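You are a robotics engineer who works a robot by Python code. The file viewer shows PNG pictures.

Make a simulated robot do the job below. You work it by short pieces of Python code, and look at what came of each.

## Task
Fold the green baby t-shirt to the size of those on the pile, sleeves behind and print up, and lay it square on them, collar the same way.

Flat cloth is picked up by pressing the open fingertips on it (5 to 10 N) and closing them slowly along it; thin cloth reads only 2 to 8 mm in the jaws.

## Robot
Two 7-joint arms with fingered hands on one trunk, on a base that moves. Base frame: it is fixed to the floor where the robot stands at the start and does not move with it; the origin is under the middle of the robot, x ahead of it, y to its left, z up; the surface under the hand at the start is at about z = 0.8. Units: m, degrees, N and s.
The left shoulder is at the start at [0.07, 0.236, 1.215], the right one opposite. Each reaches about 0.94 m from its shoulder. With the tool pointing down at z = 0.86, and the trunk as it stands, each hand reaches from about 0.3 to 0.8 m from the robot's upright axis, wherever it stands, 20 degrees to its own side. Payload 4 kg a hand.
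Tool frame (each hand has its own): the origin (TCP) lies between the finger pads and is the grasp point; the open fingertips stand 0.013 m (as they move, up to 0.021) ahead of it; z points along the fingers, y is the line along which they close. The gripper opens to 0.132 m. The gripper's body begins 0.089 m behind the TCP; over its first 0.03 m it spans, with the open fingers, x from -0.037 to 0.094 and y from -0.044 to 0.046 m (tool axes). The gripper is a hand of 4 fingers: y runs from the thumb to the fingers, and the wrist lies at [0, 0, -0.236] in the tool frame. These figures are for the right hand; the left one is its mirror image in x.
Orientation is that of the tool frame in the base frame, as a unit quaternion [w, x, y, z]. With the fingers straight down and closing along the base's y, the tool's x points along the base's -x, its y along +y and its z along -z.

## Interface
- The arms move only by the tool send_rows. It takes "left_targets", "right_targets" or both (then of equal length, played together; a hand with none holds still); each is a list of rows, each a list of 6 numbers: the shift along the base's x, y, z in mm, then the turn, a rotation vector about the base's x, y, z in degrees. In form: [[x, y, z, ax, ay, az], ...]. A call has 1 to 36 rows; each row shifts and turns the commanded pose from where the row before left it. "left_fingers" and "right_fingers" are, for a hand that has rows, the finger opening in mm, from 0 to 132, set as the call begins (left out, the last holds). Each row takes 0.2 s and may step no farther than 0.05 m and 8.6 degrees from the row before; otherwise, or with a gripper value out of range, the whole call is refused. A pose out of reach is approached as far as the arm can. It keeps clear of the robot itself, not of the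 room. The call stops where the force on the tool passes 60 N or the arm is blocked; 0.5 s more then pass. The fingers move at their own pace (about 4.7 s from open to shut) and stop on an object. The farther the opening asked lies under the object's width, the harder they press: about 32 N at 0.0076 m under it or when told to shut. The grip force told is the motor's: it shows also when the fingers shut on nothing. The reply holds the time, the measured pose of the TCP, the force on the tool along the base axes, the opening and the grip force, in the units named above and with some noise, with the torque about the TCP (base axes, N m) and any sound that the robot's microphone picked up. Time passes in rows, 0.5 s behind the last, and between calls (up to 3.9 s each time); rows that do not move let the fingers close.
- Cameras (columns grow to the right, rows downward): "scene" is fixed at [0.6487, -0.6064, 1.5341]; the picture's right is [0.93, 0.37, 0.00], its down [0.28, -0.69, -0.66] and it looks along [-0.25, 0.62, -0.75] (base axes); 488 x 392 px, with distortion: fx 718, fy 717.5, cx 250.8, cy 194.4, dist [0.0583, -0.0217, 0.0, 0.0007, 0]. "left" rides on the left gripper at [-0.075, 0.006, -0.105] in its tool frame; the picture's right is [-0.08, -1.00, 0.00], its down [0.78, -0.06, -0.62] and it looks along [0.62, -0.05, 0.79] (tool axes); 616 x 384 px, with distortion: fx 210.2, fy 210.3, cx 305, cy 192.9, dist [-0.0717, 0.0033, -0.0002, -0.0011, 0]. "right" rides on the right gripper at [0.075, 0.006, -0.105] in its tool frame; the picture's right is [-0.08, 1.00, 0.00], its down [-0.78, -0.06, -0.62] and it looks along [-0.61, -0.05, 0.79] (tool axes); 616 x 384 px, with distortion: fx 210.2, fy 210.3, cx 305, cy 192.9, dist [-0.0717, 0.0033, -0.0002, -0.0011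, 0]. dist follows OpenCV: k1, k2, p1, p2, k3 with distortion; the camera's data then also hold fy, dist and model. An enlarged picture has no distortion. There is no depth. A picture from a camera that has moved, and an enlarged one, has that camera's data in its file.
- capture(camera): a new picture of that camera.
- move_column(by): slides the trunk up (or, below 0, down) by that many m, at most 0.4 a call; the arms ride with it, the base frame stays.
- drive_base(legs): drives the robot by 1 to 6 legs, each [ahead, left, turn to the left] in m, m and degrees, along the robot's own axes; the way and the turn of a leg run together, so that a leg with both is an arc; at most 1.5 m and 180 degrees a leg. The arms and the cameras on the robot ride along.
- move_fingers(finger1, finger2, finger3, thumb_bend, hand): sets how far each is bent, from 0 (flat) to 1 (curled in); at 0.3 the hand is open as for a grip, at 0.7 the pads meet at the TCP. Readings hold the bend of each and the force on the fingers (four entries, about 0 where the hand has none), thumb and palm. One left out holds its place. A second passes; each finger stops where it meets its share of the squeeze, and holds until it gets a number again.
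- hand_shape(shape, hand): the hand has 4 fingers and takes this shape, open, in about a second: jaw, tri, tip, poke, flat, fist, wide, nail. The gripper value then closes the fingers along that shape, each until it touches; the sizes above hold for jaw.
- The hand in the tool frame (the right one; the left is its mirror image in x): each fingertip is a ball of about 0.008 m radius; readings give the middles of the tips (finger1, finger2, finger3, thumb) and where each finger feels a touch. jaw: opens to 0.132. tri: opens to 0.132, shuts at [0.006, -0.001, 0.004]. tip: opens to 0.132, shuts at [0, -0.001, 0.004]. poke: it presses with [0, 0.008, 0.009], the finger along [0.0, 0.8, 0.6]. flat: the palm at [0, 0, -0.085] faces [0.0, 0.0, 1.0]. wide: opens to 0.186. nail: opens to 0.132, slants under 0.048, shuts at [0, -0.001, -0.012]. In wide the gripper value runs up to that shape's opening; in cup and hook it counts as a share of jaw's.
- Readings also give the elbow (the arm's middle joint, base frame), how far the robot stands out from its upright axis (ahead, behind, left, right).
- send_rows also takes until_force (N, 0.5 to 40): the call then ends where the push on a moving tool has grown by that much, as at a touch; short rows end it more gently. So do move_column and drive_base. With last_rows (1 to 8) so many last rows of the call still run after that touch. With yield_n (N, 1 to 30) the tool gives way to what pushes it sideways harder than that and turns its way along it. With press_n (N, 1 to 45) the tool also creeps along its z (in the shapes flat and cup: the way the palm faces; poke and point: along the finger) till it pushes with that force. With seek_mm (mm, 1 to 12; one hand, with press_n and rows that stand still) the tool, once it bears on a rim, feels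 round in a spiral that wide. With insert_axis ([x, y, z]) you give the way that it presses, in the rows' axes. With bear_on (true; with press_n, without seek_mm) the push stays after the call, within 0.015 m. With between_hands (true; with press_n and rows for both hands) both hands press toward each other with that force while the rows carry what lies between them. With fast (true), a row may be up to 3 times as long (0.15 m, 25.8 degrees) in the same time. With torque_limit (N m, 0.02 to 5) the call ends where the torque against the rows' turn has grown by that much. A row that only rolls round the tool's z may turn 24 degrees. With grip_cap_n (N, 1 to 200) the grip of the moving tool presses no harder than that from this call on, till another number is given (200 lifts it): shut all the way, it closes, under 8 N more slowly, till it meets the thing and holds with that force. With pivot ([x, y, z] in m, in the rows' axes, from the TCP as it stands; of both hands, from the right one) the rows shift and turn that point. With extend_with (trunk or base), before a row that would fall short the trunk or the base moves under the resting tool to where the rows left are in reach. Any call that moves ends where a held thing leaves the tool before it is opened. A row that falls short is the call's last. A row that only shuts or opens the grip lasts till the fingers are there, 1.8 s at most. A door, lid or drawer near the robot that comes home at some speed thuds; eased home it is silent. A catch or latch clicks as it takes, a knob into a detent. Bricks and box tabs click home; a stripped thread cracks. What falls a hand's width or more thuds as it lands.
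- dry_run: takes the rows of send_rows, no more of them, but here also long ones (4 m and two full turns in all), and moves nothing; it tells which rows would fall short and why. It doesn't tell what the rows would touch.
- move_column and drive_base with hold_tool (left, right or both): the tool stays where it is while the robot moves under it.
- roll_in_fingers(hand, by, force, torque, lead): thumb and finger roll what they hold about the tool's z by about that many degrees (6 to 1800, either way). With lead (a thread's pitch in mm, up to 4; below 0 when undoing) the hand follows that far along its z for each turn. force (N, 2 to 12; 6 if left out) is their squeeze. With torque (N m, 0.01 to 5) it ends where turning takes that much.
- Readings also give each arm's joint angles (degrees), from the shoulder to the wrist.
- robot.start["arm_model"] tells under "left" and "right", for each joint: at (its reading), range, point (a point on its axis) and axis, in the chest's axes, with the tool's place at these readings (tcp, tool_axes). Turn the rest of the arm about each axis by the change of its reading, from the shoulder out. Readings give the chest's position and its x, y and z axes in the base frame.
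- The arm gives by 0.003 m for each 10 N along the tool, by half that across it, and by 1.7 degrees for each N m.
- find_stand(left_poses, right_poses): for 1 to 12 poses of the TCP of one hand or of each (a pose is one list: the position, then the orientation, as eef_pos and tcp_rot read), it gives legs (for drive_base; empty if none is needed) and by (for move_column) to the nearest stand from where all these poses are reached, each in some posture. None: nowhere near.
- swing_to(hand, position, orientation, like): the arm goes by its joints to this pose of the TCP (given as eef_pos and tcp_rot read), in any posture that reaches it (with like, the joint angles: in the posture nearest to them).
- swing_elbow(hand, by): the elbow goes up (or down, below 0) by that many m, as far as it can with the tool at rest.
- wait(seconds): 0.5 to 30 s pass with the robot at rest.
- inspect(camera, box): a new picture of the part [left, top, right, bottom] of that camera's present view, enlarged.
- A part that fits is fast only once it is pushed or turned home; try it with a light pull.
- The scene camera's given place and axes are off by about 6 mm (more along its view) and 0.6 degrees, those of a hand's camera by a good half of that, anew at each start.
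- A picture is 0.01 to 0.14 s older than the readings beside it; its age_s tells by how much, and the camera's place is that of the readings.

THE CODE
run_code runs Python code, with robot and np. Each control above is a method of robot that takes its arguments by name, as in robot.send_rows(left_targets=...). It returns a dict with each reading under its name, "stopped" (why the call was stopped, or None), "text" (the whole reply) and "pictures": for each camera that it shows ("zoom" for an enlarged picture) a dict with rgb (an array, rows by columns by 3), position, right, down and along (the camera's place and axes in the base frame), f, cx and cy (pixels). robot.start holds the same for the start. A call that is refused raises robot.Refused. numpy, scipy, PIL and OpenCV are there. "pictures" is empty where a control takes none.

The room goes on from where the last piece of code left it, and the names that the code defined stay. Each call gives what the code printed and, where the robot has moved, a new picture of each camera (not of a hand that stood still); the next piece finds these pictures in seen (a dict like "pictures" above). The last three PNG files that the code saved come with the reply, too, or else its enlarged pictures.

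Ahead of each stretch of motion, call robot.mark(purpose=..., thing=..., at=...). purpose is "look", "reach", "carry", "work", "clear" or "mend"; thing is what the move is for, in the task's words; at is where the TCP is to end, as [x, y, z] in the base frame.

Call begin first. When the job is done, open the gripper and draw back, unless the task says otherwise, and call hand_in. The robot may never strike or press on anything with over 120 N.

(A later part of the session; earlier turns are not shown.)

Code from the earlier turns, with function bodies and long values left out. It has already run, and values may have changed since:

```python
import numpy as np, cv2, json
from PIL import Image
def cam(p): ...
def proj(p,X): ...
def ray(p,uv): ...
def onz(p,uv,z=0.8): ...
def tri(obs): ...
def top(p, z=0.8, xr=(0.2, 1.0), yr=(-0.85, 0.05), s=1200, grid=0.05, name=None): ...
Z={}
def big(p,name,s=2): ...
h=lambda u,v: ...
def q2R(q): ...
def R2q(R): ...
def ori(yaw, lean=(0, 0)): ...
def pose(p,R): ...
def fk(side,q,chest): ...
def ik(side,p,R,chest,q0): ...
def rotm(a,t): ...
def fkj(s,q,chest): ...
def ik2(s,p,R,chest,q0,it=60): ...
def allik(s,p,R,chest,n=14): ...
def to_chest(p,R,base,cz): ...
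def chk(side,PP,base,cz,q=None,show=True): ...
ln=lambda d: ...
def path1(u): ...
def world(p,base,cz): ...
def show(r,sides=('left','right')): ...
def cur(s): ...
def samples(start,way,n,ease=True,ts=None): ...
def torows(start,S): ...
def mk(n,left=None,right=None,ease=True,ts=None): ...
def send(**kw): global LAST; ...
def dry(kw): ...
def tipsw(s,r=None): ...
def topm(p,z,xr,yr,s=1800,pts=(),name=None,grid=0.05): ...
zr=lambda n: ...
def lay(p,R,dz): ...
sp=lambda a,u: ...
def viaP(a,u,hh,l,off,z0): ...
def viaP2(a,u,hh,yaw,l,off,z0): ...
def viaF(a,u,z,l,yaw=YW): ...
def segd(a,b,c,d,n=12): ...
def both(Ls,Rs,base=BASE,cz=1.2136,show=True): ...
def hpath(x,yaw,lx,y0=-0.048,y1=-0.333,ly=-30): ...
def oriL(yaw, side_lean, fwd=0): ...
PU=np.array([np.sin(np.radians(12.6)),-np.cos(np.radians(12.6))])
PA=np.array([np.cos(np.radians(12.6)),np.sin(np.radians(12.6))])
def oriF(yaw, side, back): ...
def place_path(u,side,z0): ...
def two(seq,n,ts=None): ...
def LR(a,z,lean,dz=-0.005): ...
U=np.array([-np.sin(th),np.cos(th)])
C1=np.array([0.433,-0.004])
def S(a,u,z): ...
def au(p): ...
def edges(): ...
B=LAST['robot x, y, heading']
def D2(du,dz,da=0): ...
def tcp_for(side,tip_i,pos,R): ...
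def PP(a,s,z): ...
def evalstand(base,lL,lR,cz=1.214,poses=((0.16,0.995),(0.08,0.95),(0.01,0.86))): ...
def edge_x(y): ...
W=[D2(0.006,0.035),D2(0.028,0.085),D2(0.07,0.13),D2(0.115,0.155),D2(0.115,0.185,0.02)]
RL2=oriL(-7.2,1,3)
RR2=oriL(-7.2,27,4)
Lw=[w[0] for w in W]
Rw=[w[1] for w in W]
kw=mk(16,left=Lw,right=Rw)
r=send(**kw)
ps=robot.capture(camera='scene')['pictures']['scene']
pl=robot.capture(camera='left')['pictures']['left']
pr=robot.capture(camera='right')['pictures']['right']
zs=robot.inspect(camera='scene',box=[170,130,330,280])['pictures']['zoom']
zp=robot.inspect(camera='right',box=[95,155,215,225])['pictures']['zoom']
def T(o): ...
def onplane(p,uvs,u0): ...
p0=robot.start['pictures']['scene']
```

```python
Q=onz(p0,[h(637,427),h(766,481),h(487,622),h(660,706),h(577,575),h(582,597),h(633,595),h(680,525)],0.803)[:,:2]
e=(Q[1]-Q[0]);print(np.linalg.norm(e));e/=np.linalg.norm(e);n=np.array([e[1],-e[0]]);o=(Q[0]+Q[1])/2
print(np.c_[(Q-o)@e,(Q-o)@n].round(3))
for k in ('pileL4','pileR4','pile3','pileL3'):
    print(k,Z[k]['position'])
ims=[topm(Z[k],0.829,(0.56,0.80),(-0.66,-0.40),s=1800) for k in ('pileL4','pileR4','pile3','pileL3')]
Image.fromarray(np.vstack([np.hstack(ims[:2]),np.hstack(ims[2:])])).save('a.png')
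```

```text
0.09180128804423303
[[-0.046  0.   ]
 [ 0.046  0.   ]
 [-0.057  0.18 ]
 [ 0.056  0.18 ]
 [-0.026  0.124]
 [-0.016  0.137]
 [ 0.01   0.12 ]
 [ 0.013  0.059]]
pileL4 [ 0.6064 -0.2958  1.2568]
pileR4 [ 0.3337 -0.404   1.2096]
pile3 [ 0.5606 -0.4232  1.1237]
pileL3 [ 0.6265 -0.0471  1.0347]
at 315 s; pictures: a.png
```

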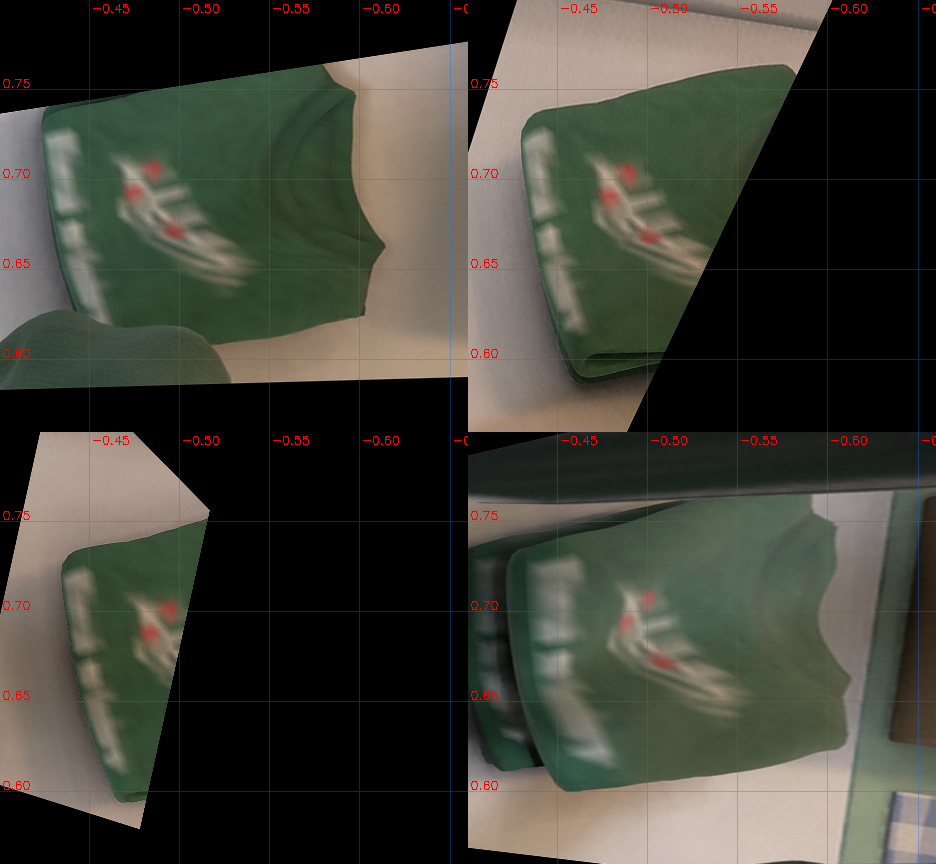

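```python
print('wall foot',onz(pr,[h(400,412),h(250,426),h(590,640)][:2],0.797).round(3))
print('wall foot zoom',onz(zp,[h(425,607),h(630,588),h(900,560),h(1130,538)],0.797).round(3))
print('mat edge',onz(zp,[h(0,445),h(200,525),h(420,605)],0.797).round(3),'box foot',onz(zp,[h(0,483),h(295,592)],0.80).round(3))
t,v=ray(pr,[h(232,482)]);b0=onz(zp,[h(295,592)],0.80)[0];s=np.linalg.norm(b0[:2]-t[:2])/np.linalg.norm(v[0,:2]);print('box top corner',(t+v[0]*s).round(3))
def poseP(s,z,lam,beta,a0=0.0,hs=0.043,yaw=12.6,spl=25):
    return (PP(a0+hs,s,z+0.002),oriL(yaw,lam,-beta)),(PP(a0-hs,s,z-0.002),oriL(yaw,lam+spl,-beta))
PS=[poseP(0.19,1.04,16,15),poseP(0.19,0.96,16,20),poseP(0.10,0.94,14,20),poseP(0.01,0.86,8,10)]
def evalstand2(base,cz=1.214):
    ql=np.array([105,10,-120,70,-62,20,-90.]);qr=np.array([105,5,-120,80,-62,0,110.]);out=[]
    for L,R_ in PS:
        ql,el,ml=ik2('left',*to_chest(*L,base,cz),np.zeros(3),ql,it=30)
        qr,er,mr=ik2('right',*to_chest(*R_,base,cz),np.zeros(3),qr,it=30)
        out.append((el,ml,er,mr,ql[3],qr[3]))
    o=np.array(out);return o[:,0].max(),o[:,1].min(),o[:,2].max(),o[:,3].min(),o[:,4].min(),o[:,5].min()
for d in (0.25,0.21,0.17):
    best=[]
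    for y in (-0.42,-0.46,-0.5,-0.54,-0.58):
        for hd in (-17,-12,-7,-2):
            b=[edge_x(y)-d/0.992,y,hd];e=evalstand2(b)
            best.append((max(e[0],e[2])-min(e[1],e[3]),np.round(b,3),np.round(e,0)))
    best.sort(key=lambda t:t[0]);print(d)
    for b in best[:4]: print('   ',b[1],b[2])
```

```text
wall foot [[ 0.812 -0.488  0.797]
 [ 0.769 -0.73   0.797]]
wall foot zoom [[ 0.783 -0.711  0.797]
 [ 0.795 -0.645  0.797]
 [ 0.809 -0.556  0.797]
 [ 0.822 -0.48   0.797]]
mat edge [[ 0.649 -0.696  0.797]
 [ 0.707 -0.705  0.797]
 [ 0.781 -0.711  0.797]] box foot [[ 0.662 -0.713  0.8  ]
 [ 0.752 -0.724  0.8  ]]
box top corner [ 0.756 -0.721  0.89 ]
0.25
    [ -0.045  -0.46  -17.   ] [ 0. 16.  0.  7. 25. 60.]
    [ -0.05  -0.5  -12.  ] [ 0.  9.  0.  7. 23. 58.]
    [-0.055 -0.54  -7.   ] [ 0.  1.  0.  6. 23. 55.]
    [ -0.05  -0.5  -17.  ] [ 0. 20.  0.  1. 40. 49.]
0.21
    [  0.001  -0.42  -17.   ] [ 0. 18.  0. 14. 41. 80.]
    [ -0.004  -0.46  -12.   ] [ 0. 15.  0. 14. 39. 79.]
    [-0.009 -0.5   -7.   ] [ 0. 12.  0. 14. 36. 77.]
    [ -0.004  -0.46  -17.   ] [ 0. 23.  0. 10. 51. 72.]
0.17
    [  0.041  -0.42  -17.   ] [ 0. 21.  0. 16. 57. 90.]
    [  0.036  -0.46  -12.   ] [ 0. 22.  0. 15. 57. 88.]
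    [  0.041  -0.42  -12.   ] [ 0. 15.  0. 20. 47. 95.]
    [ 0.031 -0.5   -7.   ] [ 0. 20.  0. 14. 55. 86.]
at 315 s; pictures: none, as the robot has not moved
```

```python
def poseC(c,z,lam,beta,yaw=12.6,hs=0.0435,spl=25):
    e=np.array([np.cos(np.radians(yaw)),np.sin(np.radians(yaw))]);c=np.array(c,float)
    return (np.r_[c+e*hs,z+0.002],oriL(yaw,lam,-beta)),(np.r_[c-e*hs,z-0.002],oriL(yaw,lam+spl,-beta))
W=[poseC((0.49,-0.14),1.04,5,0,0),poseC((0.59,-0.22),1.052,14,10)]
both([w[0] for w in W],[w[1] for w in W],base=B)
Bn=[0.011,-0.50,-7.2]
both([w[0] for w in PS],[w[1] for w in PS],base=Bn)
kw=mk(12,left=[w[0] for w in W],right=[w[1] for w in W]);dry(kw)
```

```text
L [ 134.   25. -126.  106.  -64.   28.  -97.] 0.0 20  R [ 133.  -12. -105.  109.  -66.    5.  114.] 0.0 11 dist [0.169 0.173 0.132]
  L [ 127.   18. -124.   90.  -58.   21.  -87.] 0.0 23  R [ 133.   -2. -118.  110.  -59.   -7.   91.] 0.0 21 dist [0.171 0.17  0.13 ]
  L [ 112.   -6. -121.   47.  -59.   27.  -98.] 0.0 17  R [ 126.   13. -126.  104.  -55.  -16.   69.] 0.0 21 dist [0.142 0.158 0.128]
  L [ 105.    2. -118.   57.  -51.   15.  -96.] 0.0 25  R [ 115.    8. -127.  101.  -59.  -27.   71.] 0.0 20 dist [0.153 0.162 0.128]
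  L [ 106.   17. -117.   74.  -50.   10.  -98.] 0.0 30  R [ 112.   -5. -123.   94.  -65.  -22.   80.] 0.0 18 dist [0.164 0.168 0.129]
  L [ 102.   19. -124.   72.  -53.   14. -103.] 0.0 23  R [  94.   -8. -112.   81.  -66.  -26.   69.] 0.0 15 dist [0.156 0.167 0.13 ]
every row is in reach
left fingertips at the last pose, as now bent (base frame): [[0.64, -0.13, 1.044], [0.632, -0.202, 1.049], [0.597, -0.141, 1.032], [0.636, -0.221, 1.053]]
right fingertips at the last pose, as now bent (base frame): [[0.52, -0.159, 1.02], [0.549, -0.219, 1.045], [0.554, -0.148, 1.049], [0.551, -0.24, 1.05]]
at 315 s; pictures: scene
```

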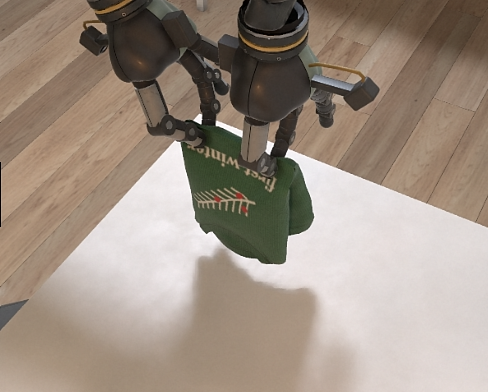

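```python
r=send(**kw);show(r)
ps=robot.capture(camera='scene')['pictures']['scene']
pl=robot.capture(camera='left')['pictures']['left']
pr=robot.capture(camera='right')['pictures']['right']
big(ps,'s.png',2);big(pl,'l.png',2); big(pr,'r.png',2)
Z['r5']=pr;Z['l5']=pl;Z['s5']=ps
```

```text
t 317.6 stopped None
left [ 0.6323 -0.2102  1.0546] z [ 0.277 -0.115 -0.954] y [-0.191  0.966 -0.172] F [-1.4, 0.1, 0.0] open 0.005 grip 20.0
    q [124.0, 19.7, -117.4, 90.0, -64.0, 17.5, -89.2] tips [[-0.0231, 0.0779, 0.003], [0.0006, 0.0079, 0.0047], [0.0234, 0.0782, 0.0043], [0.0, -0.012, 0.0041]] ff [0.1, 0.1, 0.0, 0.0, 0.1, 0.0]
right [ 0.5476 -0.23    1.0496] z [ 0.643 -0.021 -0.765] y [-0.161  0.974 -0.162] F [0.9, 0.1, 0.1] open 0.0038 grip 20.3
    q [131.5, -0.4, -115.3, 111.2, -62.5, -8.7, 90.7] tips [[0.0221, 0.0784, 0.0035], [-0.0003, 0.0102, 0.0053], [-0.0219, 0.0782, 0.0038], [-0.0006, -0.0115, 0.0034]] ff [0.0, 0.0, 0.0, 0.0, 0.0, 0.0]
base [-0.0148, -0.2192, -7.2] chest [-0.0087, -0.218, 1.2148]
at 319 s; pictures: scene, right, left, s.png, l.png, r.png
```

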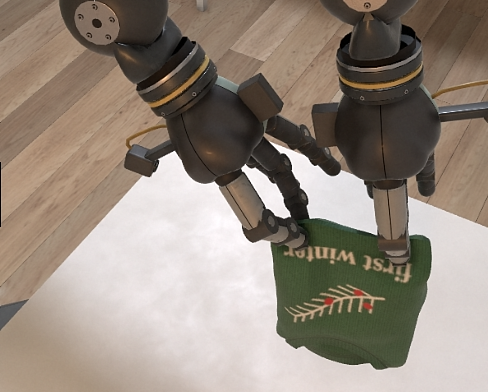

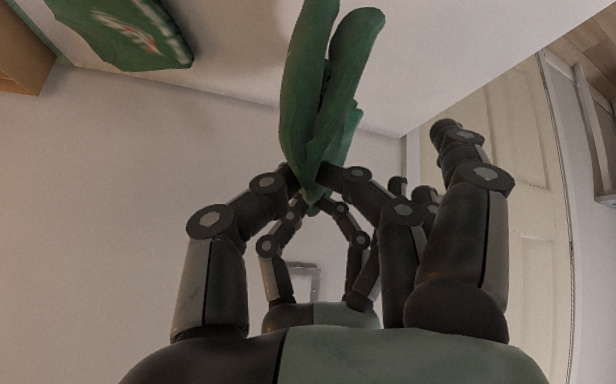

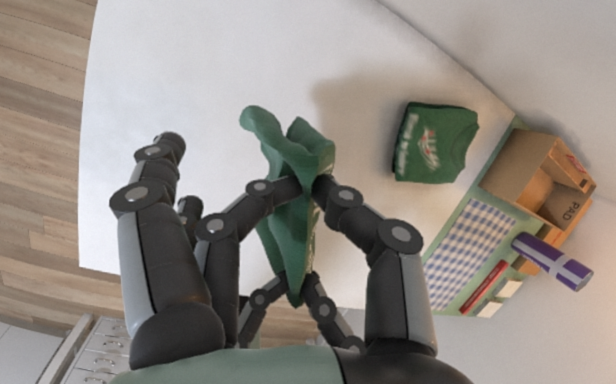

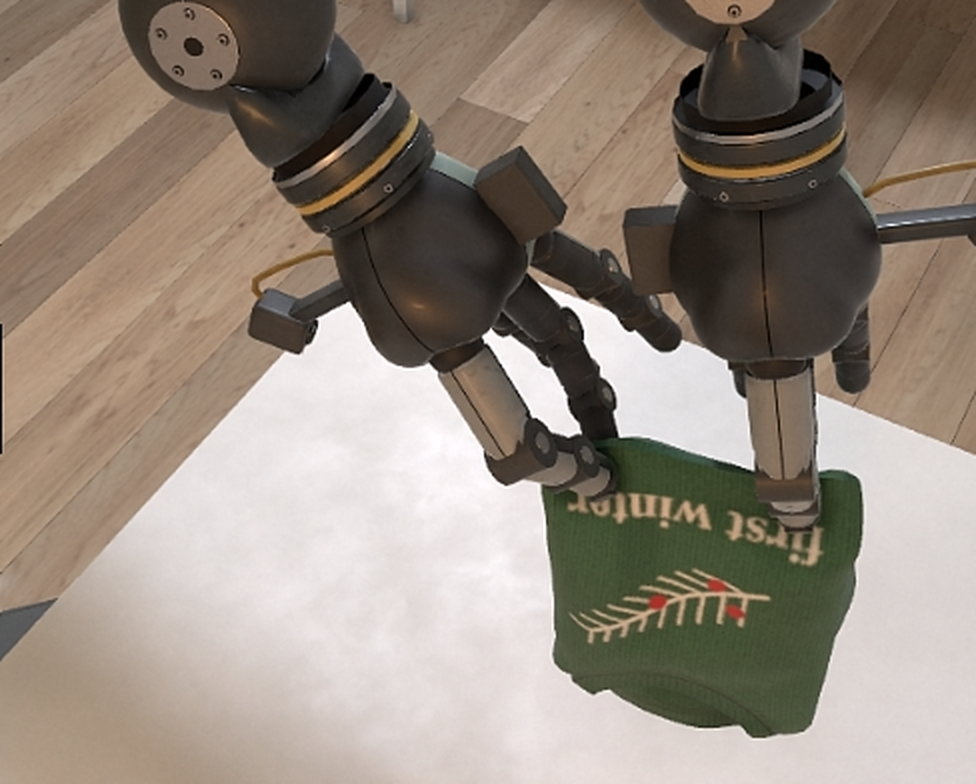

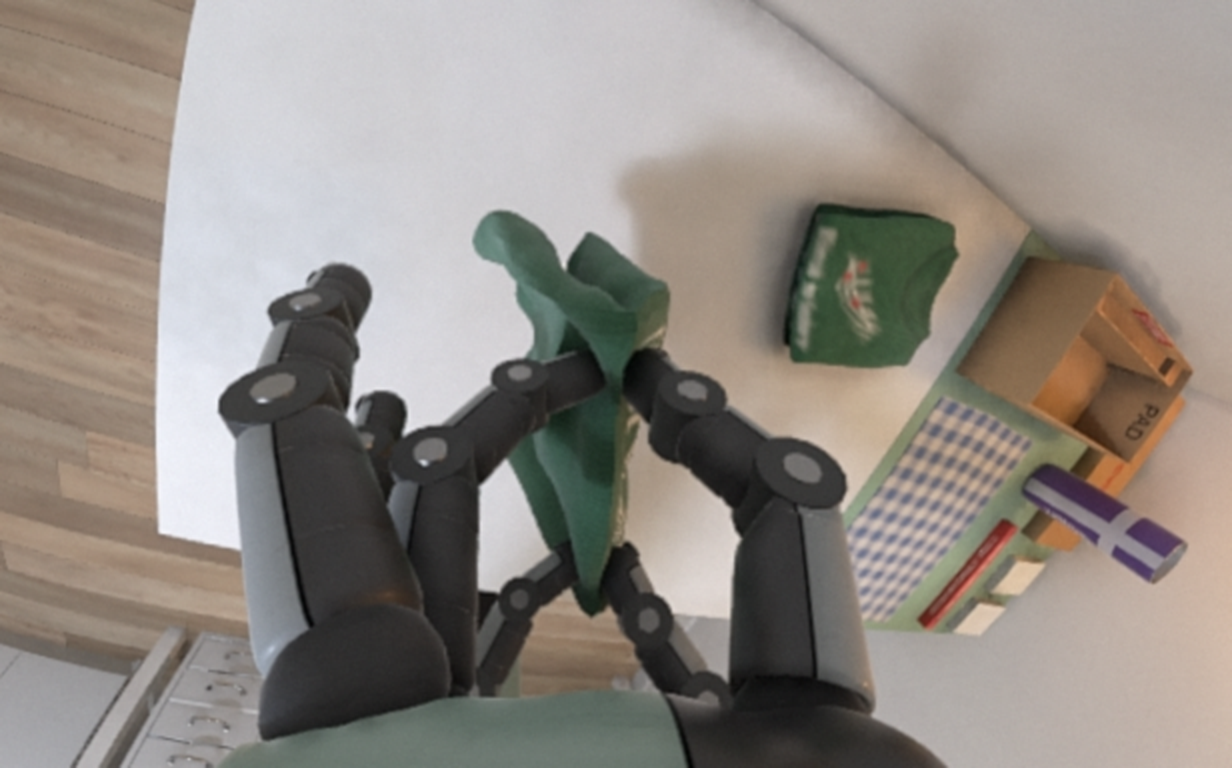

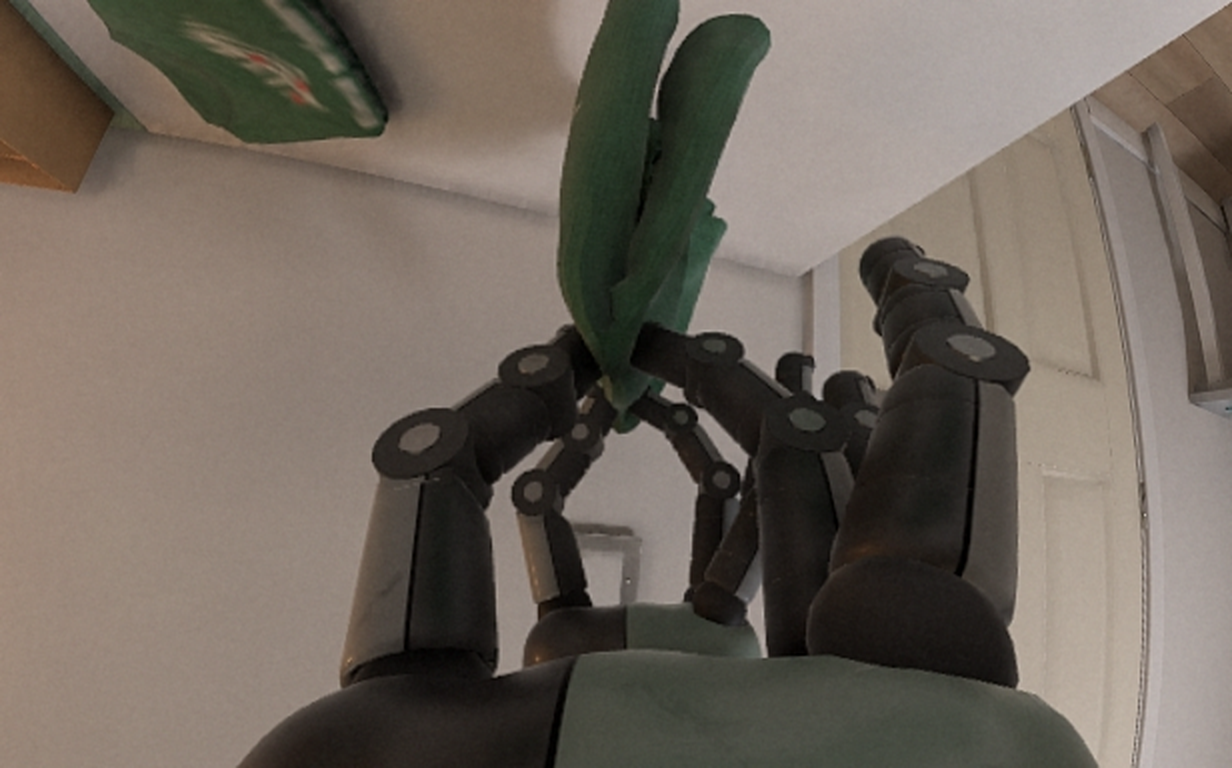

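```python
zl=robot.inspect(camera='left',box=[375,85,535,205])['pictures']['zoom'];big(zl,'a.png',2);Z['pileL5']=zl
zr_=robot.inspect(camera='right',box=[30,0,210,100])['pictures']['zoom'];big(zr_,'b.png',2);Z['pileR5']=zr_
print('wall L',onz(pl,[h(760,5),h(850,75),h(950,155),h(1030,230)],0.80).round(3))
print('wall R',onz(pr,[h(150,133),h(300,162),h(500,205),h(800,275)],0.797).round(3))
print('corner',tri([(pl,[h(1030,230)]),(pr,[h(148,132)])]))
ims=[topm(zl,0.831,(0.56,0.84),(-0.68,-0.40),s=2000),topm(zr_,0.827,(0.56,0.84),(-0.68,-0.40),s=2000)]
Image.fromarray(np.hstack(ims)).save('c.png')
c=(cur('left')[0]+cur('right')[0])/2
def rel(X): return np.round([(X[:2]-c[:2])@PA,(X[:2]-c[:2])@PU,X[2]-c[2]],3)
X,e=tri([(ps,[h(808,730)]),(pl,[h(590,234)])]);print('far shoulder',rel(X),e)
```

```text
wall L [[ 0.866 -0.322  0.8  ]
 [ 0.851 -0.421  0.8  ]
 [ 0.832 -0.562  0.8  ]
 [ 0.807 -0.724  0.8  ]]
wall R [[ 0.793 -0.722  0.797]
 [ 0.82  -0.566  0.797]
 [ 0.851 -0.354  0.797]
 [ 0.896  0.029  0.797]]
corner (array([ 0.8147, -0.7534,  0.7794]), [0.0004, 0.0004])
far shoulder [ 0.07   0.018 -0.173] [0.002, 0.002]
at 319 s; pictures: a.png, b.png, c.png
```

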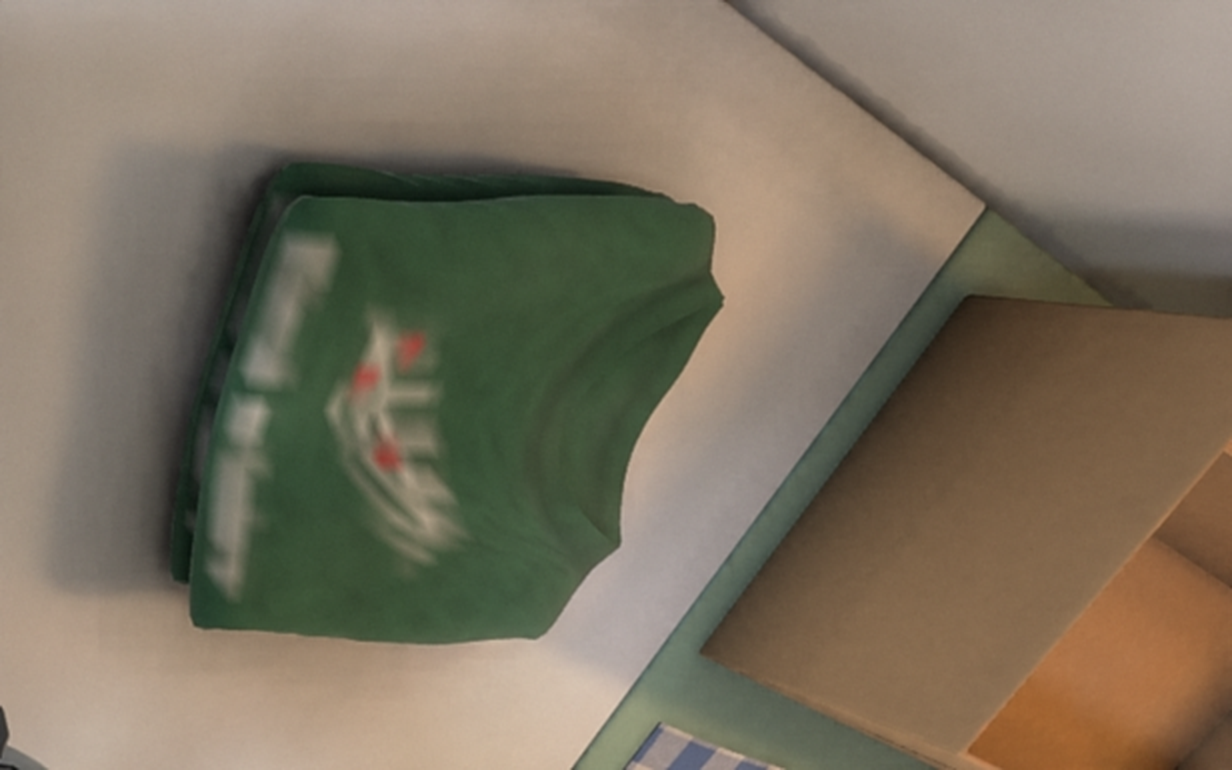

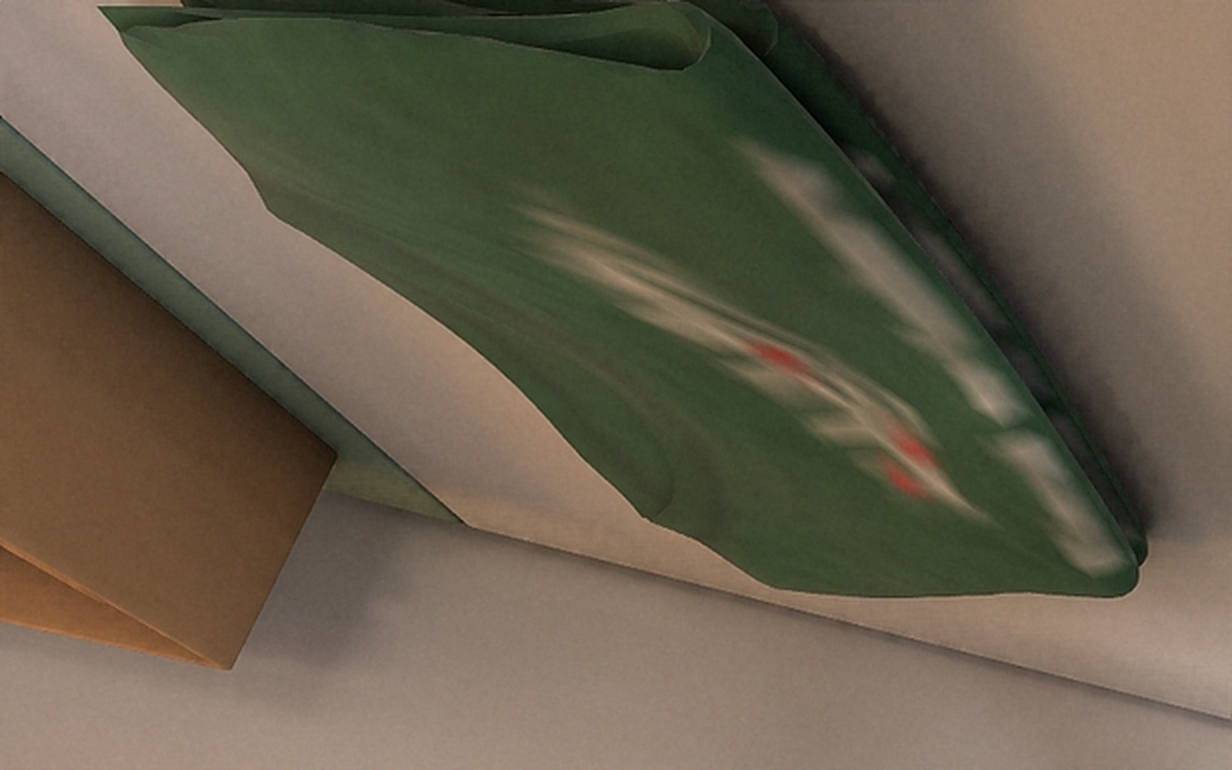

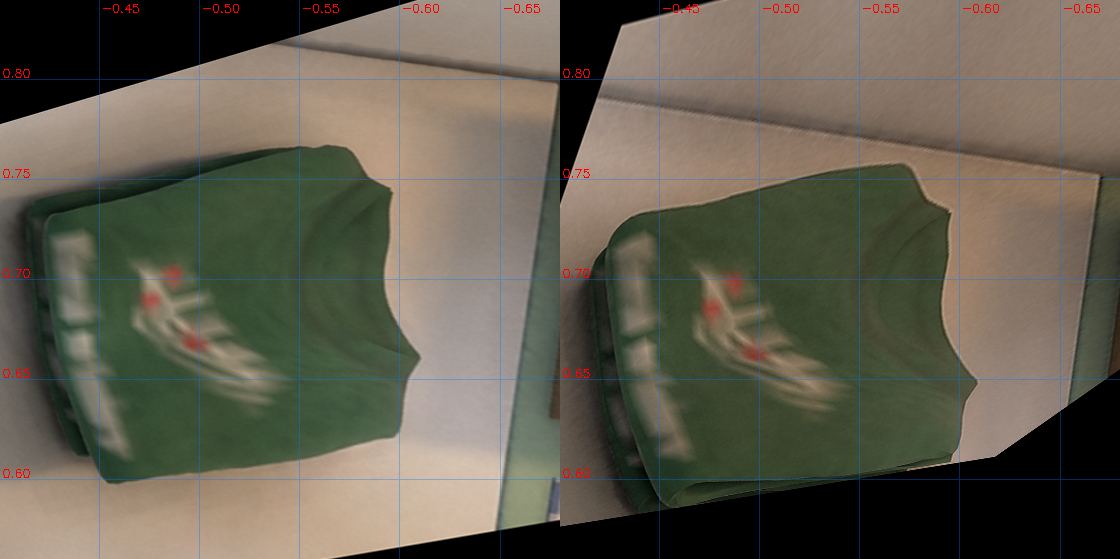

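```python
for nm,a,b in [('dot1',(412,347),(906,481)),('dot2',(365,378),(908,445)),('dot3',(387,457),(778,357)),('tipN',(620,544),(270,211)),('tipF',(723,300),(645,517)),('shN',(540,638),(122,33)),('shF',(708,212),(775,588))]:
    print(nm,tri([(zl,[h(*a)]),(zr_,[h(*b)])]))
def prof(p,uvs,a0):
    c=(cur('left')[0]+cur('right')[0])/2
    t,v=ray(p,uvs);s=(a0-(t[:2]-c[:2])@PA)/(v[:,:2]@PA);P=t+v*s[:,None]
    return np.c_[(P[:,:2]-c[:2])@PU,P[:,2]-c[2]].round(3)
print('R collar half front',prof(pr,[h(560,270),h(562,170),h(580,80),h(608,0)],-0.066).tolist())
print('R collar half back',prof(pr,[h(630,260),h(650,130),h(678,10)],-0.066).tolist())
print('R hem half',prof(pr,[h(670,260),h(715,170),h(750,80),h(770,35),h(745,14)],-0.062).tolist())
print('L hem half',prof(pl,[h(600,300),h(540,260),h(495,215),h(475,240)],0.066).tolist())
print('L collar half',prof(pl,[h(668,290),h(630,262),h(590,234)],0.07).tolist())
```

```text
dot1 (array([ 0.7032, -0.4922,  0.8231]), [0.0015, 0.0015])
dot2 (array([ 0.6901, -0.4827,  0.8217]), [0.0006, 0.0006])
dot3 (array([ 0.6683, -0.5042,  0.822 ]), [0.0012, 0.0012])
tipN (array([ 0.6611, -0.6305,  0.8134]), [0.0013, 0.0013])
tipF (array([ 0.7482, -0.6123,  0.8157]), [0.0012, 0.0012])
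shN (array([ 0.6206, -0.6109,  0.8186]), [0.0019, 0.0019])
shF (array([ 0.77  , -0.5839,  0.8185]), [0.0008, 0.0008])
R collar half front [[0.014, -0.024], [0.018, -0.056], [0.018, -0.091], [0.013, -0.128]]
R collar half back [[-0.004, -0.027], [-0.006, -0.071], [-0.011, -0.122]]
R hem half [[-0.015, -0.03], [-0.026, -0.06], [-0.035, -0.095], [-0.042, -0.116], [-0.034, -0.126]]
L hem half [[-0.004, 0.005], [-0.018, -0.078], [-0.069, -0.627], [-0.055, -0.17]]
L collar half [[0.013, 0.01], [0.016, -0.046], [0.022, -0.194]]
at 319 s; pictures: none, as the robot has not moved
```

```python
r=robot.drive_base(legs=[[0.06,-0.275,0]]);LAST=r;show(r);print(r['text'][:300])
pl=robot.capture(camera='left')['pictures']['left']
pr=robot.capture(camera='right')['pictures']['right']
big(pl,'l.png',2); big(pr,'r.png',2)
```

```text
t 320.7 stopped None
left [ 0.6573 -0.4842  1.0544] z [ 0.277 -0.117 -0.954] y [-0.193  0.966 -0.174] F [-1.4, 0.0, 0.1] open 0.005 grip 19.9
    q [124.0, 19.7, -117.4, 90.0, -64.0, 17.4, -89.1] tips [[-0.0231, 0.0779, 0.003], [0.0006, 0.0079, 0.0047], [0.0234, 0.0782, 0.0043], [0.0, -0.012, 0.0041]] ff [0.1, 0.0, 0.0, 0.0, 0.0, 0.0]
right [ 0.5721 -0.5032  1.0499] z [ 0.644 -0.02  -0.765] y [-0.165  0.973 -0.163] F [0.9, 0.3, 0.2] open 0.0038 grip 19.8
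    q [131.6, -0.5, -115.2, 111.3, -62.6, -8.7, 90.8] tips [[0.0221, 0.0784, 0.0035], [-0.0003, 0.0102, 0.0053], [-0.0219, 0.0782, 0.0038], [-0.0006, -0.0115, 0.0034]] ff [0.0, 0.0, 0.0, 0.0, 0.0, 0.1]
base [0.0128, -0.4934, -6.6] chest [0.0163, -0.4927, 1.2148]
time: 320.7
left_eef_pos: [0.6573, -0.4842, 1.0544]
left_tcp_rot: [0.133, -0.108, 0.982, -0.074]
left_force: [-1.4, 0.0, 0.1]
left_torque: [0.0, -0.07, -0.01]
left_opening: 0.005
left_finger_force: 19.9
left_shape: tip
left_bend: [0.26, 0.7, 0.27, 0.69]
left_finger forces: [0.1, 0.0, 0.0, 0.0, 0.0,
at 322 s; pictures: scene, right, left, l.png, r.png
```

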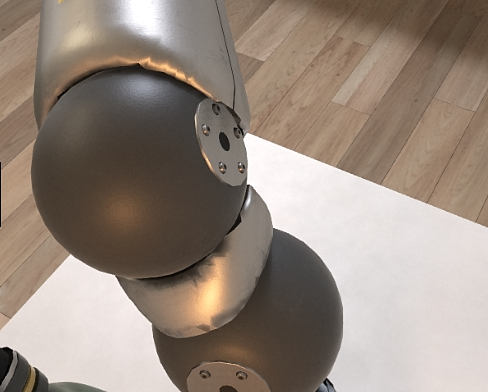

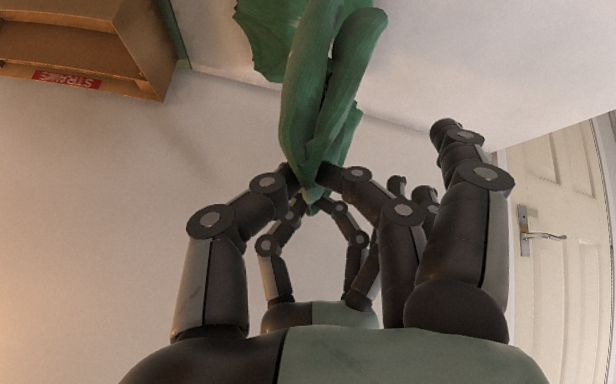

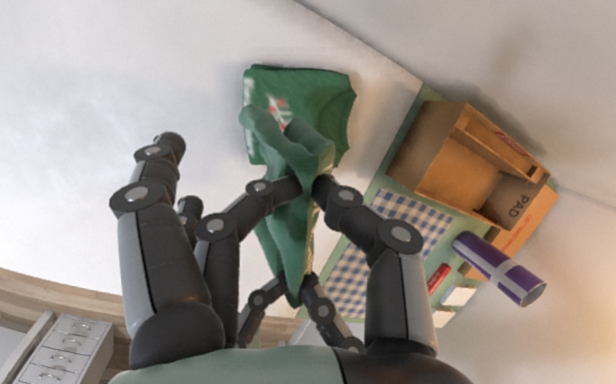

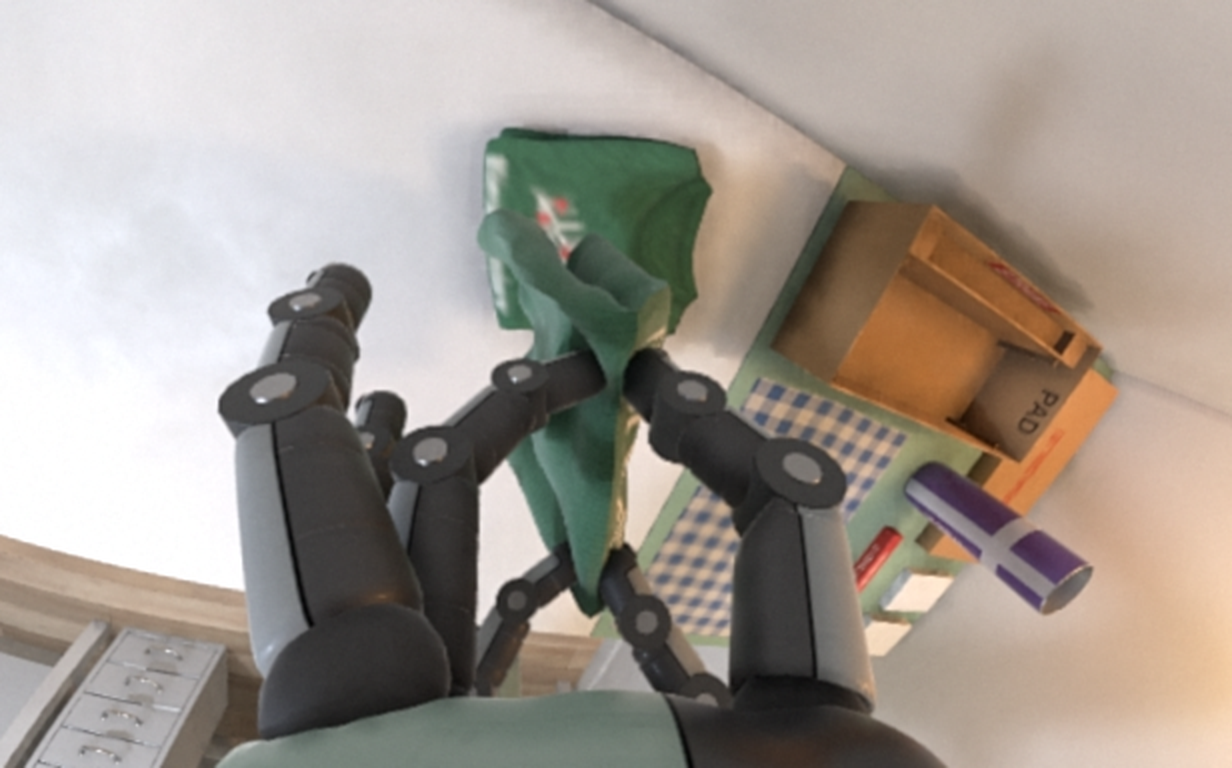

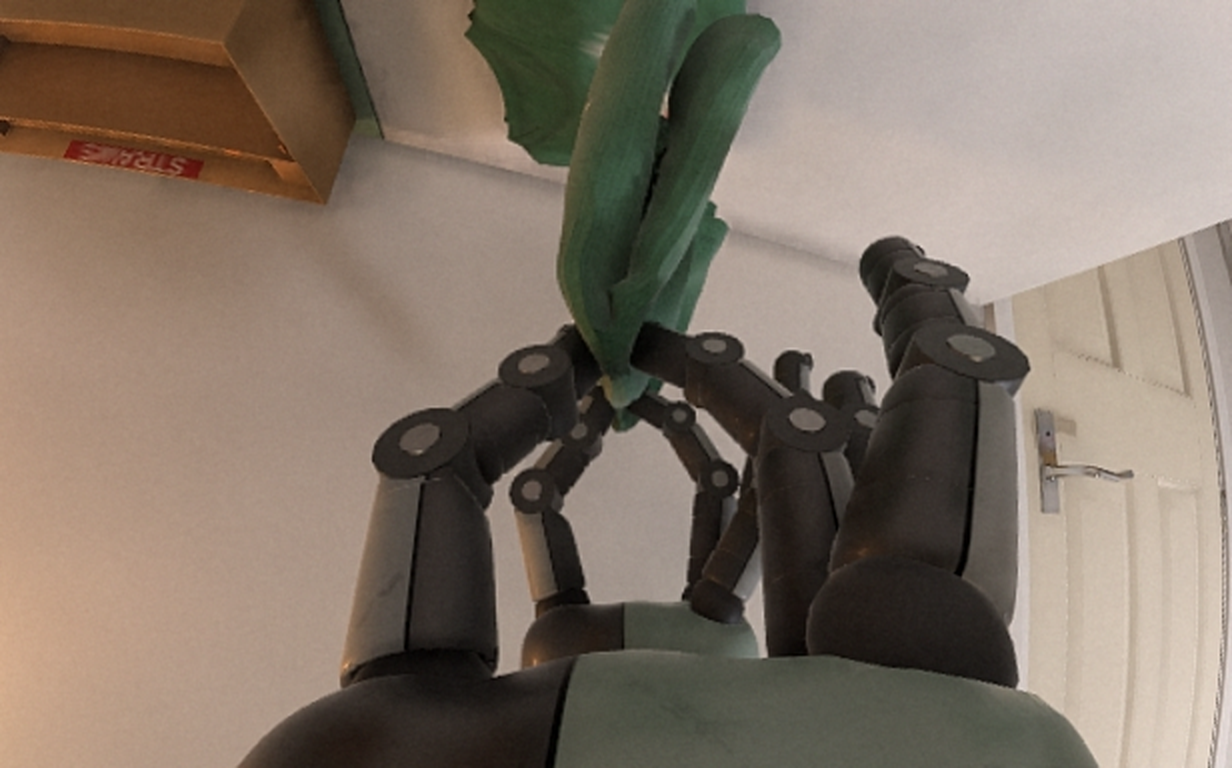

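```python
z6=robot.inspect(camera='left',box=[225,50,385,180])['pictures']['zoom'];big(z6,'a.png',2);Z['pileL6']=z6;Z['l6']=pl;Z['r6']=pr
topm(z6,0.822,(0.56,0.84),(-0.68,-0.40),s=2800,name='c.png')
print(z6['position'])
```

```text
[ 0.6988 -0.4528  1.1706]
at 322 s; pictures: a.png, c.png
```

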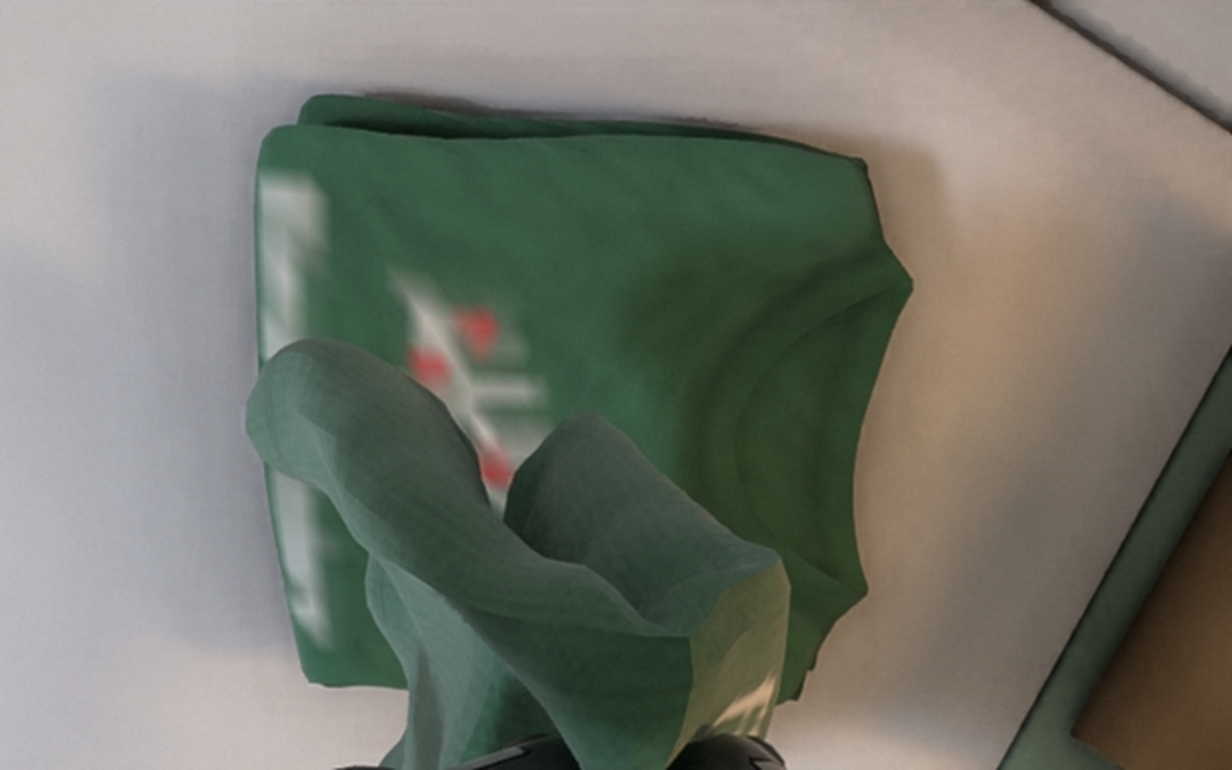

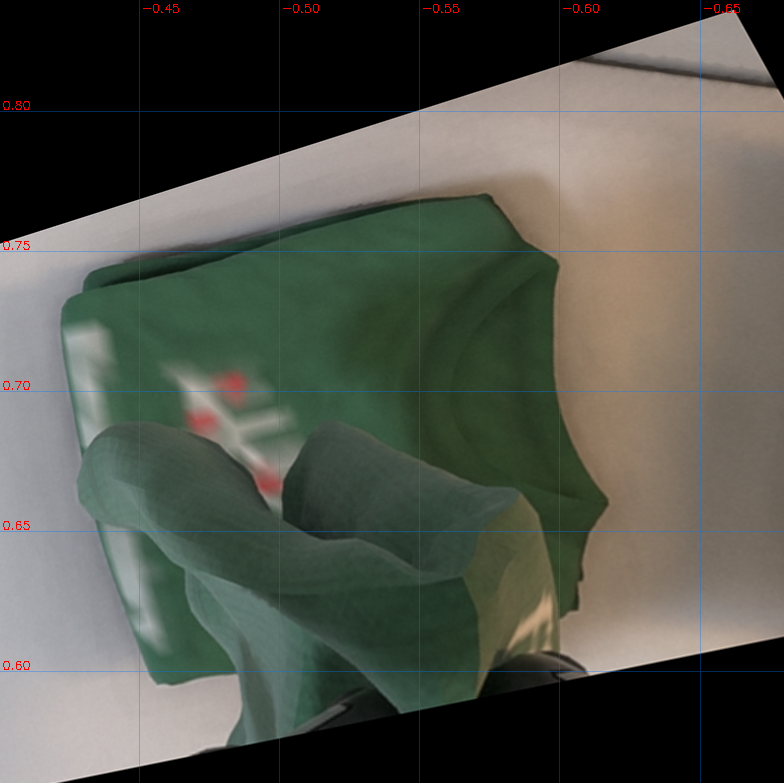

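```python
zl=Z['pileL5'];PT={}
for nm,a,b in [('dot1',(412,347),(480,330)),('dot2',(365,378),(428,366)),('dot3',(387,457),(493,468)),('tipN',(620,544),(867,592)),('tipF',(723,300),(913,286)),('shN',(540,638),(797,700)),('shF',(708,212),(864,160)),('foldF',(298,200),(268,133)),('foldN',(194,624),(306,680)),('mat',(985,208),None)]:
    if b is None: continue
    X,e=tri([(zl,[h(*a)]),(z6,[h(*b)])]);PT[nm]=X;print(nm,X.round(4),e,onz(z6,[h(*b)],0.826)[0].round(3))
print('table check: box foot',tri([(zl,[h(702,653)]),(z6,[h(1075,735)])]))
```

```text
dot1 [ 0.702  -0.4824  0.8361] [0.0001, 0.0001] [ 0.702 -0.483  0.826]
dot2 [ 0.6896 -0.4713  0.8356] [0.0002, 0.0002] [ 0.69  -0.472  0.826]
dot3 [ 0.6688 -0.4936  0.8349] [0.0003, 0.0003] [ 0.668 -0.495  0.826]
tipN [ 0.6612 -0.6148  0.8274] [0.0002, 0.0002] [ 0.661 -0.615  0.826]
tipF [ 0.7449 -0.5961  0.8304] [0.0003, 0.0003] [ 0.745 -0.598  0.826]
shN [ 0.622  -0.6051  0.8255] [0.0008, 0.0008] [ 0.623 -0.605  0.826]
shF [ 0.7679 -0.5715  0.8304] [0.001, 0.001] [ 0.77  -0.573  0.826]
foldF [ 0.7308 -0.4241  0.8324] [0.0001, 0.0001] [ 0.731 -0.424  0.826]
foldN [ 0.5984 -0.4552  0.8295] [0.0002, 0.0002] [ 0.597 -0.455  0.826]
table check: box foot (array([ 0.6265, -0.728 ,  0.7963]), [0.0002, 0.0002])
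at 322 s; pictures: none, as the robot has not moved
```

```python
PF=np.array([0.665,-0.436]);B=LAST['robot x, y, heading']
def sa(p): d=np.array(p)[...,:2]-PF;return np.stack([d@PA,d@PU],-1).round(3)
for k in PT: print(k,sa(PT[k]))
wn=np.array([0.990,-0.143]);w0=np.array([0.828,-0.562])@wn
pts=np.array([[x,y,z] for x in(-0.098,) for y in(-0.015,0.025) for z in(-0.14,-0.085)]+[[-0.015,-0.075,-0.04],[-0.045,-0.05,-0.1],[-0.06,0,-0.236]])
def wall(p,R): return round(float((w0-(R.apply(pts)+p)[:,:2]@wn).min()),3)
def poseP(s,z,lam,beta,a0=-0.003,hs=0.0435,yaw=12.6,spl=25):
    return (PP(a0+hs,s,z+0.002),oriL(yaw,lam,-beta)),(PP(a0-hs,s,z-0.002),oriL(yaw,lam+spl,-beta))
W1=[poseP(0.13,1.055,16,16,-0.03),poseP(0.195,1.04,18,22,-0.006),poseP(0.205,0.99,18,25)]
W2=[poseP(0.20,0.965,18,25),poseP(0.13,0.958,16,25),poseP(0.065,0.93,13,20),poseP(0.03,0.885,11,15),poseP(0.02,0.865,10,12)]
print([wall(*w[0]) for w in W1+W2])
both([w[0] for w in W1+W2],[w[1] for w in W1+W2],base=B)
kw=mk(12,left=[w[0] for w in W1],right=[w[1] for w in W1]);dry(kw)
```

```text
dot1 [0.026 0.053]
dot2 [0.016 0.04 ]
dot3 [-0.009  0.057]
tipN [-0.043  0.174]
tipF [0.043 0.174]
shN [-0.079  0.156]
shF [0.071 0.155]
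foldF [0.067 0.003]
foldN [-0.069  0.004]
[0.059, 0.021, 0.016, 0.018, 0.039, 0.054, 0.06, 0.06]
  L [ 119.   10. -117.   74.  -59.   19.  -91.] 0.0 25  R [ 131.    5. -123.  109.  -61.  -13.   82.] 0.0 23 dist [0.166 0.167 0.129]
  L [ 113.    3. -117.   63.  -52.   17.  -93.] 0.0 26  R [ 127.    8. -127.  106.  -61.  -20.   76.] 0.0 20 dist [0.156 0.164 0.128]
  L [ 108.    5. -117.   64.  -46.   12.  -92.] 0.0 28  R [ 119.    7. -127.  104.  -64.  -28.   76.] 0.0 20 dist [0.155 0.162 0.127]
  L [ 106.    5. -118.   65.  -44.   10.  -93.] 0.0 28  R [ 115.    6. -128.  102.  -65.  -30.   77.] 0.0 19 dist [0.156 0.161 0.127]
  L [ 107.   17. -118.   77.  -44.    9.  -94.] 0.0 29  R [ 116.   -7. -128.   97.  -67.  -22.   84.] 0.0 16 dist [0.166 0.166 0.128]
  L [ 108.   22. -121.   80.  -46.   11.  -97.] 0.0 26  R [ 111.  -11. -122.   91.  -68.  -20.   83.] 0.0 12 dist [0.166 0.169 0.13 ]
  L [ 105.   22. -124.   79.  -47.   12.  -99.] 0.0 23  R [ 101.  -10. -117.   85.  -68.  -25.   78.] 0.0 13 dist [0.161 0.17  0.131]
  L [ 104.   20. -126.   76.  -48.   13. -100.] 0.0 21  R [  96.   -8. -114.   84.  -67.  -28.   74.] 0.0 15 dist [0.158 0.167 0.131]
every row is in reach
left fingertips at the last pose, as now bent (base frame): [[0.761, -0.553, 0.964], [0.75, -0.623, 0.985], [0.72, -0.566, 0.95], [0.752, -0.64, 0.993]]
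right fingertips at the last pose, as now bent (base frame): [[0.648, -0.584, 0.941], [0.668, -0.64, 0.981], [0.679, -0.57, 0.971], [0.667, -0.659, 0.99]]
at 322 s; pictures: scene
```

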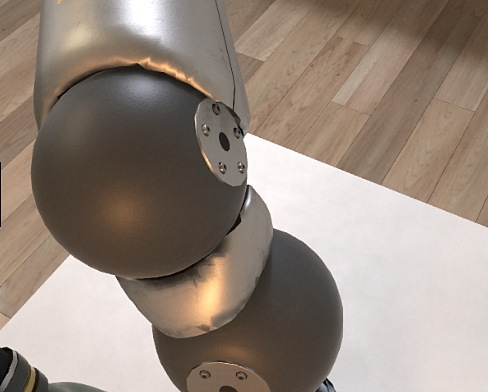

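```python
W1=[poseP(0.13,1.055,17,16,-0.03),poseP(0.193,1.04,20,22,-0.006),poseP(0.203,0.992,20,25)]
print([wall(*w[0]) for w in W1])
kw=mk(13,left=[w[0] for w in W1],right=[w[1] for w in W1])
r=send(**kw);show(r)
pl=robot.capture(camera='left')['pictures']['left']
pr=robot.capture(camera='right')['pictures']['right']
big(pl,'l.png',2); big(pr,'r.png',2)
```

```text
[0.061, 0.025, 0.021]
t 325.9 stopped None
left [ 0.7492 -0.6265  0.9938] z [ 0.415 -0.328 -0.849] y [-0.123  0.904 -0.41 ] F [-1.5, 0.0, 0.1] open 0.0053 grip 19.8
    q [108.9, 6.3, -117.0, 67.8, -46.1, 8.3, -91.3] tips [[-0.0231, 0.0779, 0.003], [-0.0002, 0.0083, 0.0029], [0.0234, 0.0782, 0.0043], [0.0, -0.012, 0.0041]] ff [0.1, 0.0, 0.0, 0.0, 0.0, 0.1]
right [ 0.6643 -0.6455  0.9901] z [ 0.751 -0.217 -0.624] y [-0.043  0.926 -0.374] F [1.1, -0.8, -0.2] open 0.0038 grip 20.4
    q [118.7, 6.8, -126.7, 105.0, -64.9, -30.4, 77.5] tips [[0.0221, 0.0784, 0.0035], [-0.0003, 0.0102, 0.0053], [-0.0219, 0.0782, 0.0038], [-0.0006, -0.0115, 0.0034]] ff [0.0, 0.0, 0.0, 0.0, 0.0, 0.1]
base [0.0087, -0.4952, -7.1] chest [0.0174, -0.4965, 1.2145]
at 327 s; pictures: scene, right, left, l.png, r.png
```

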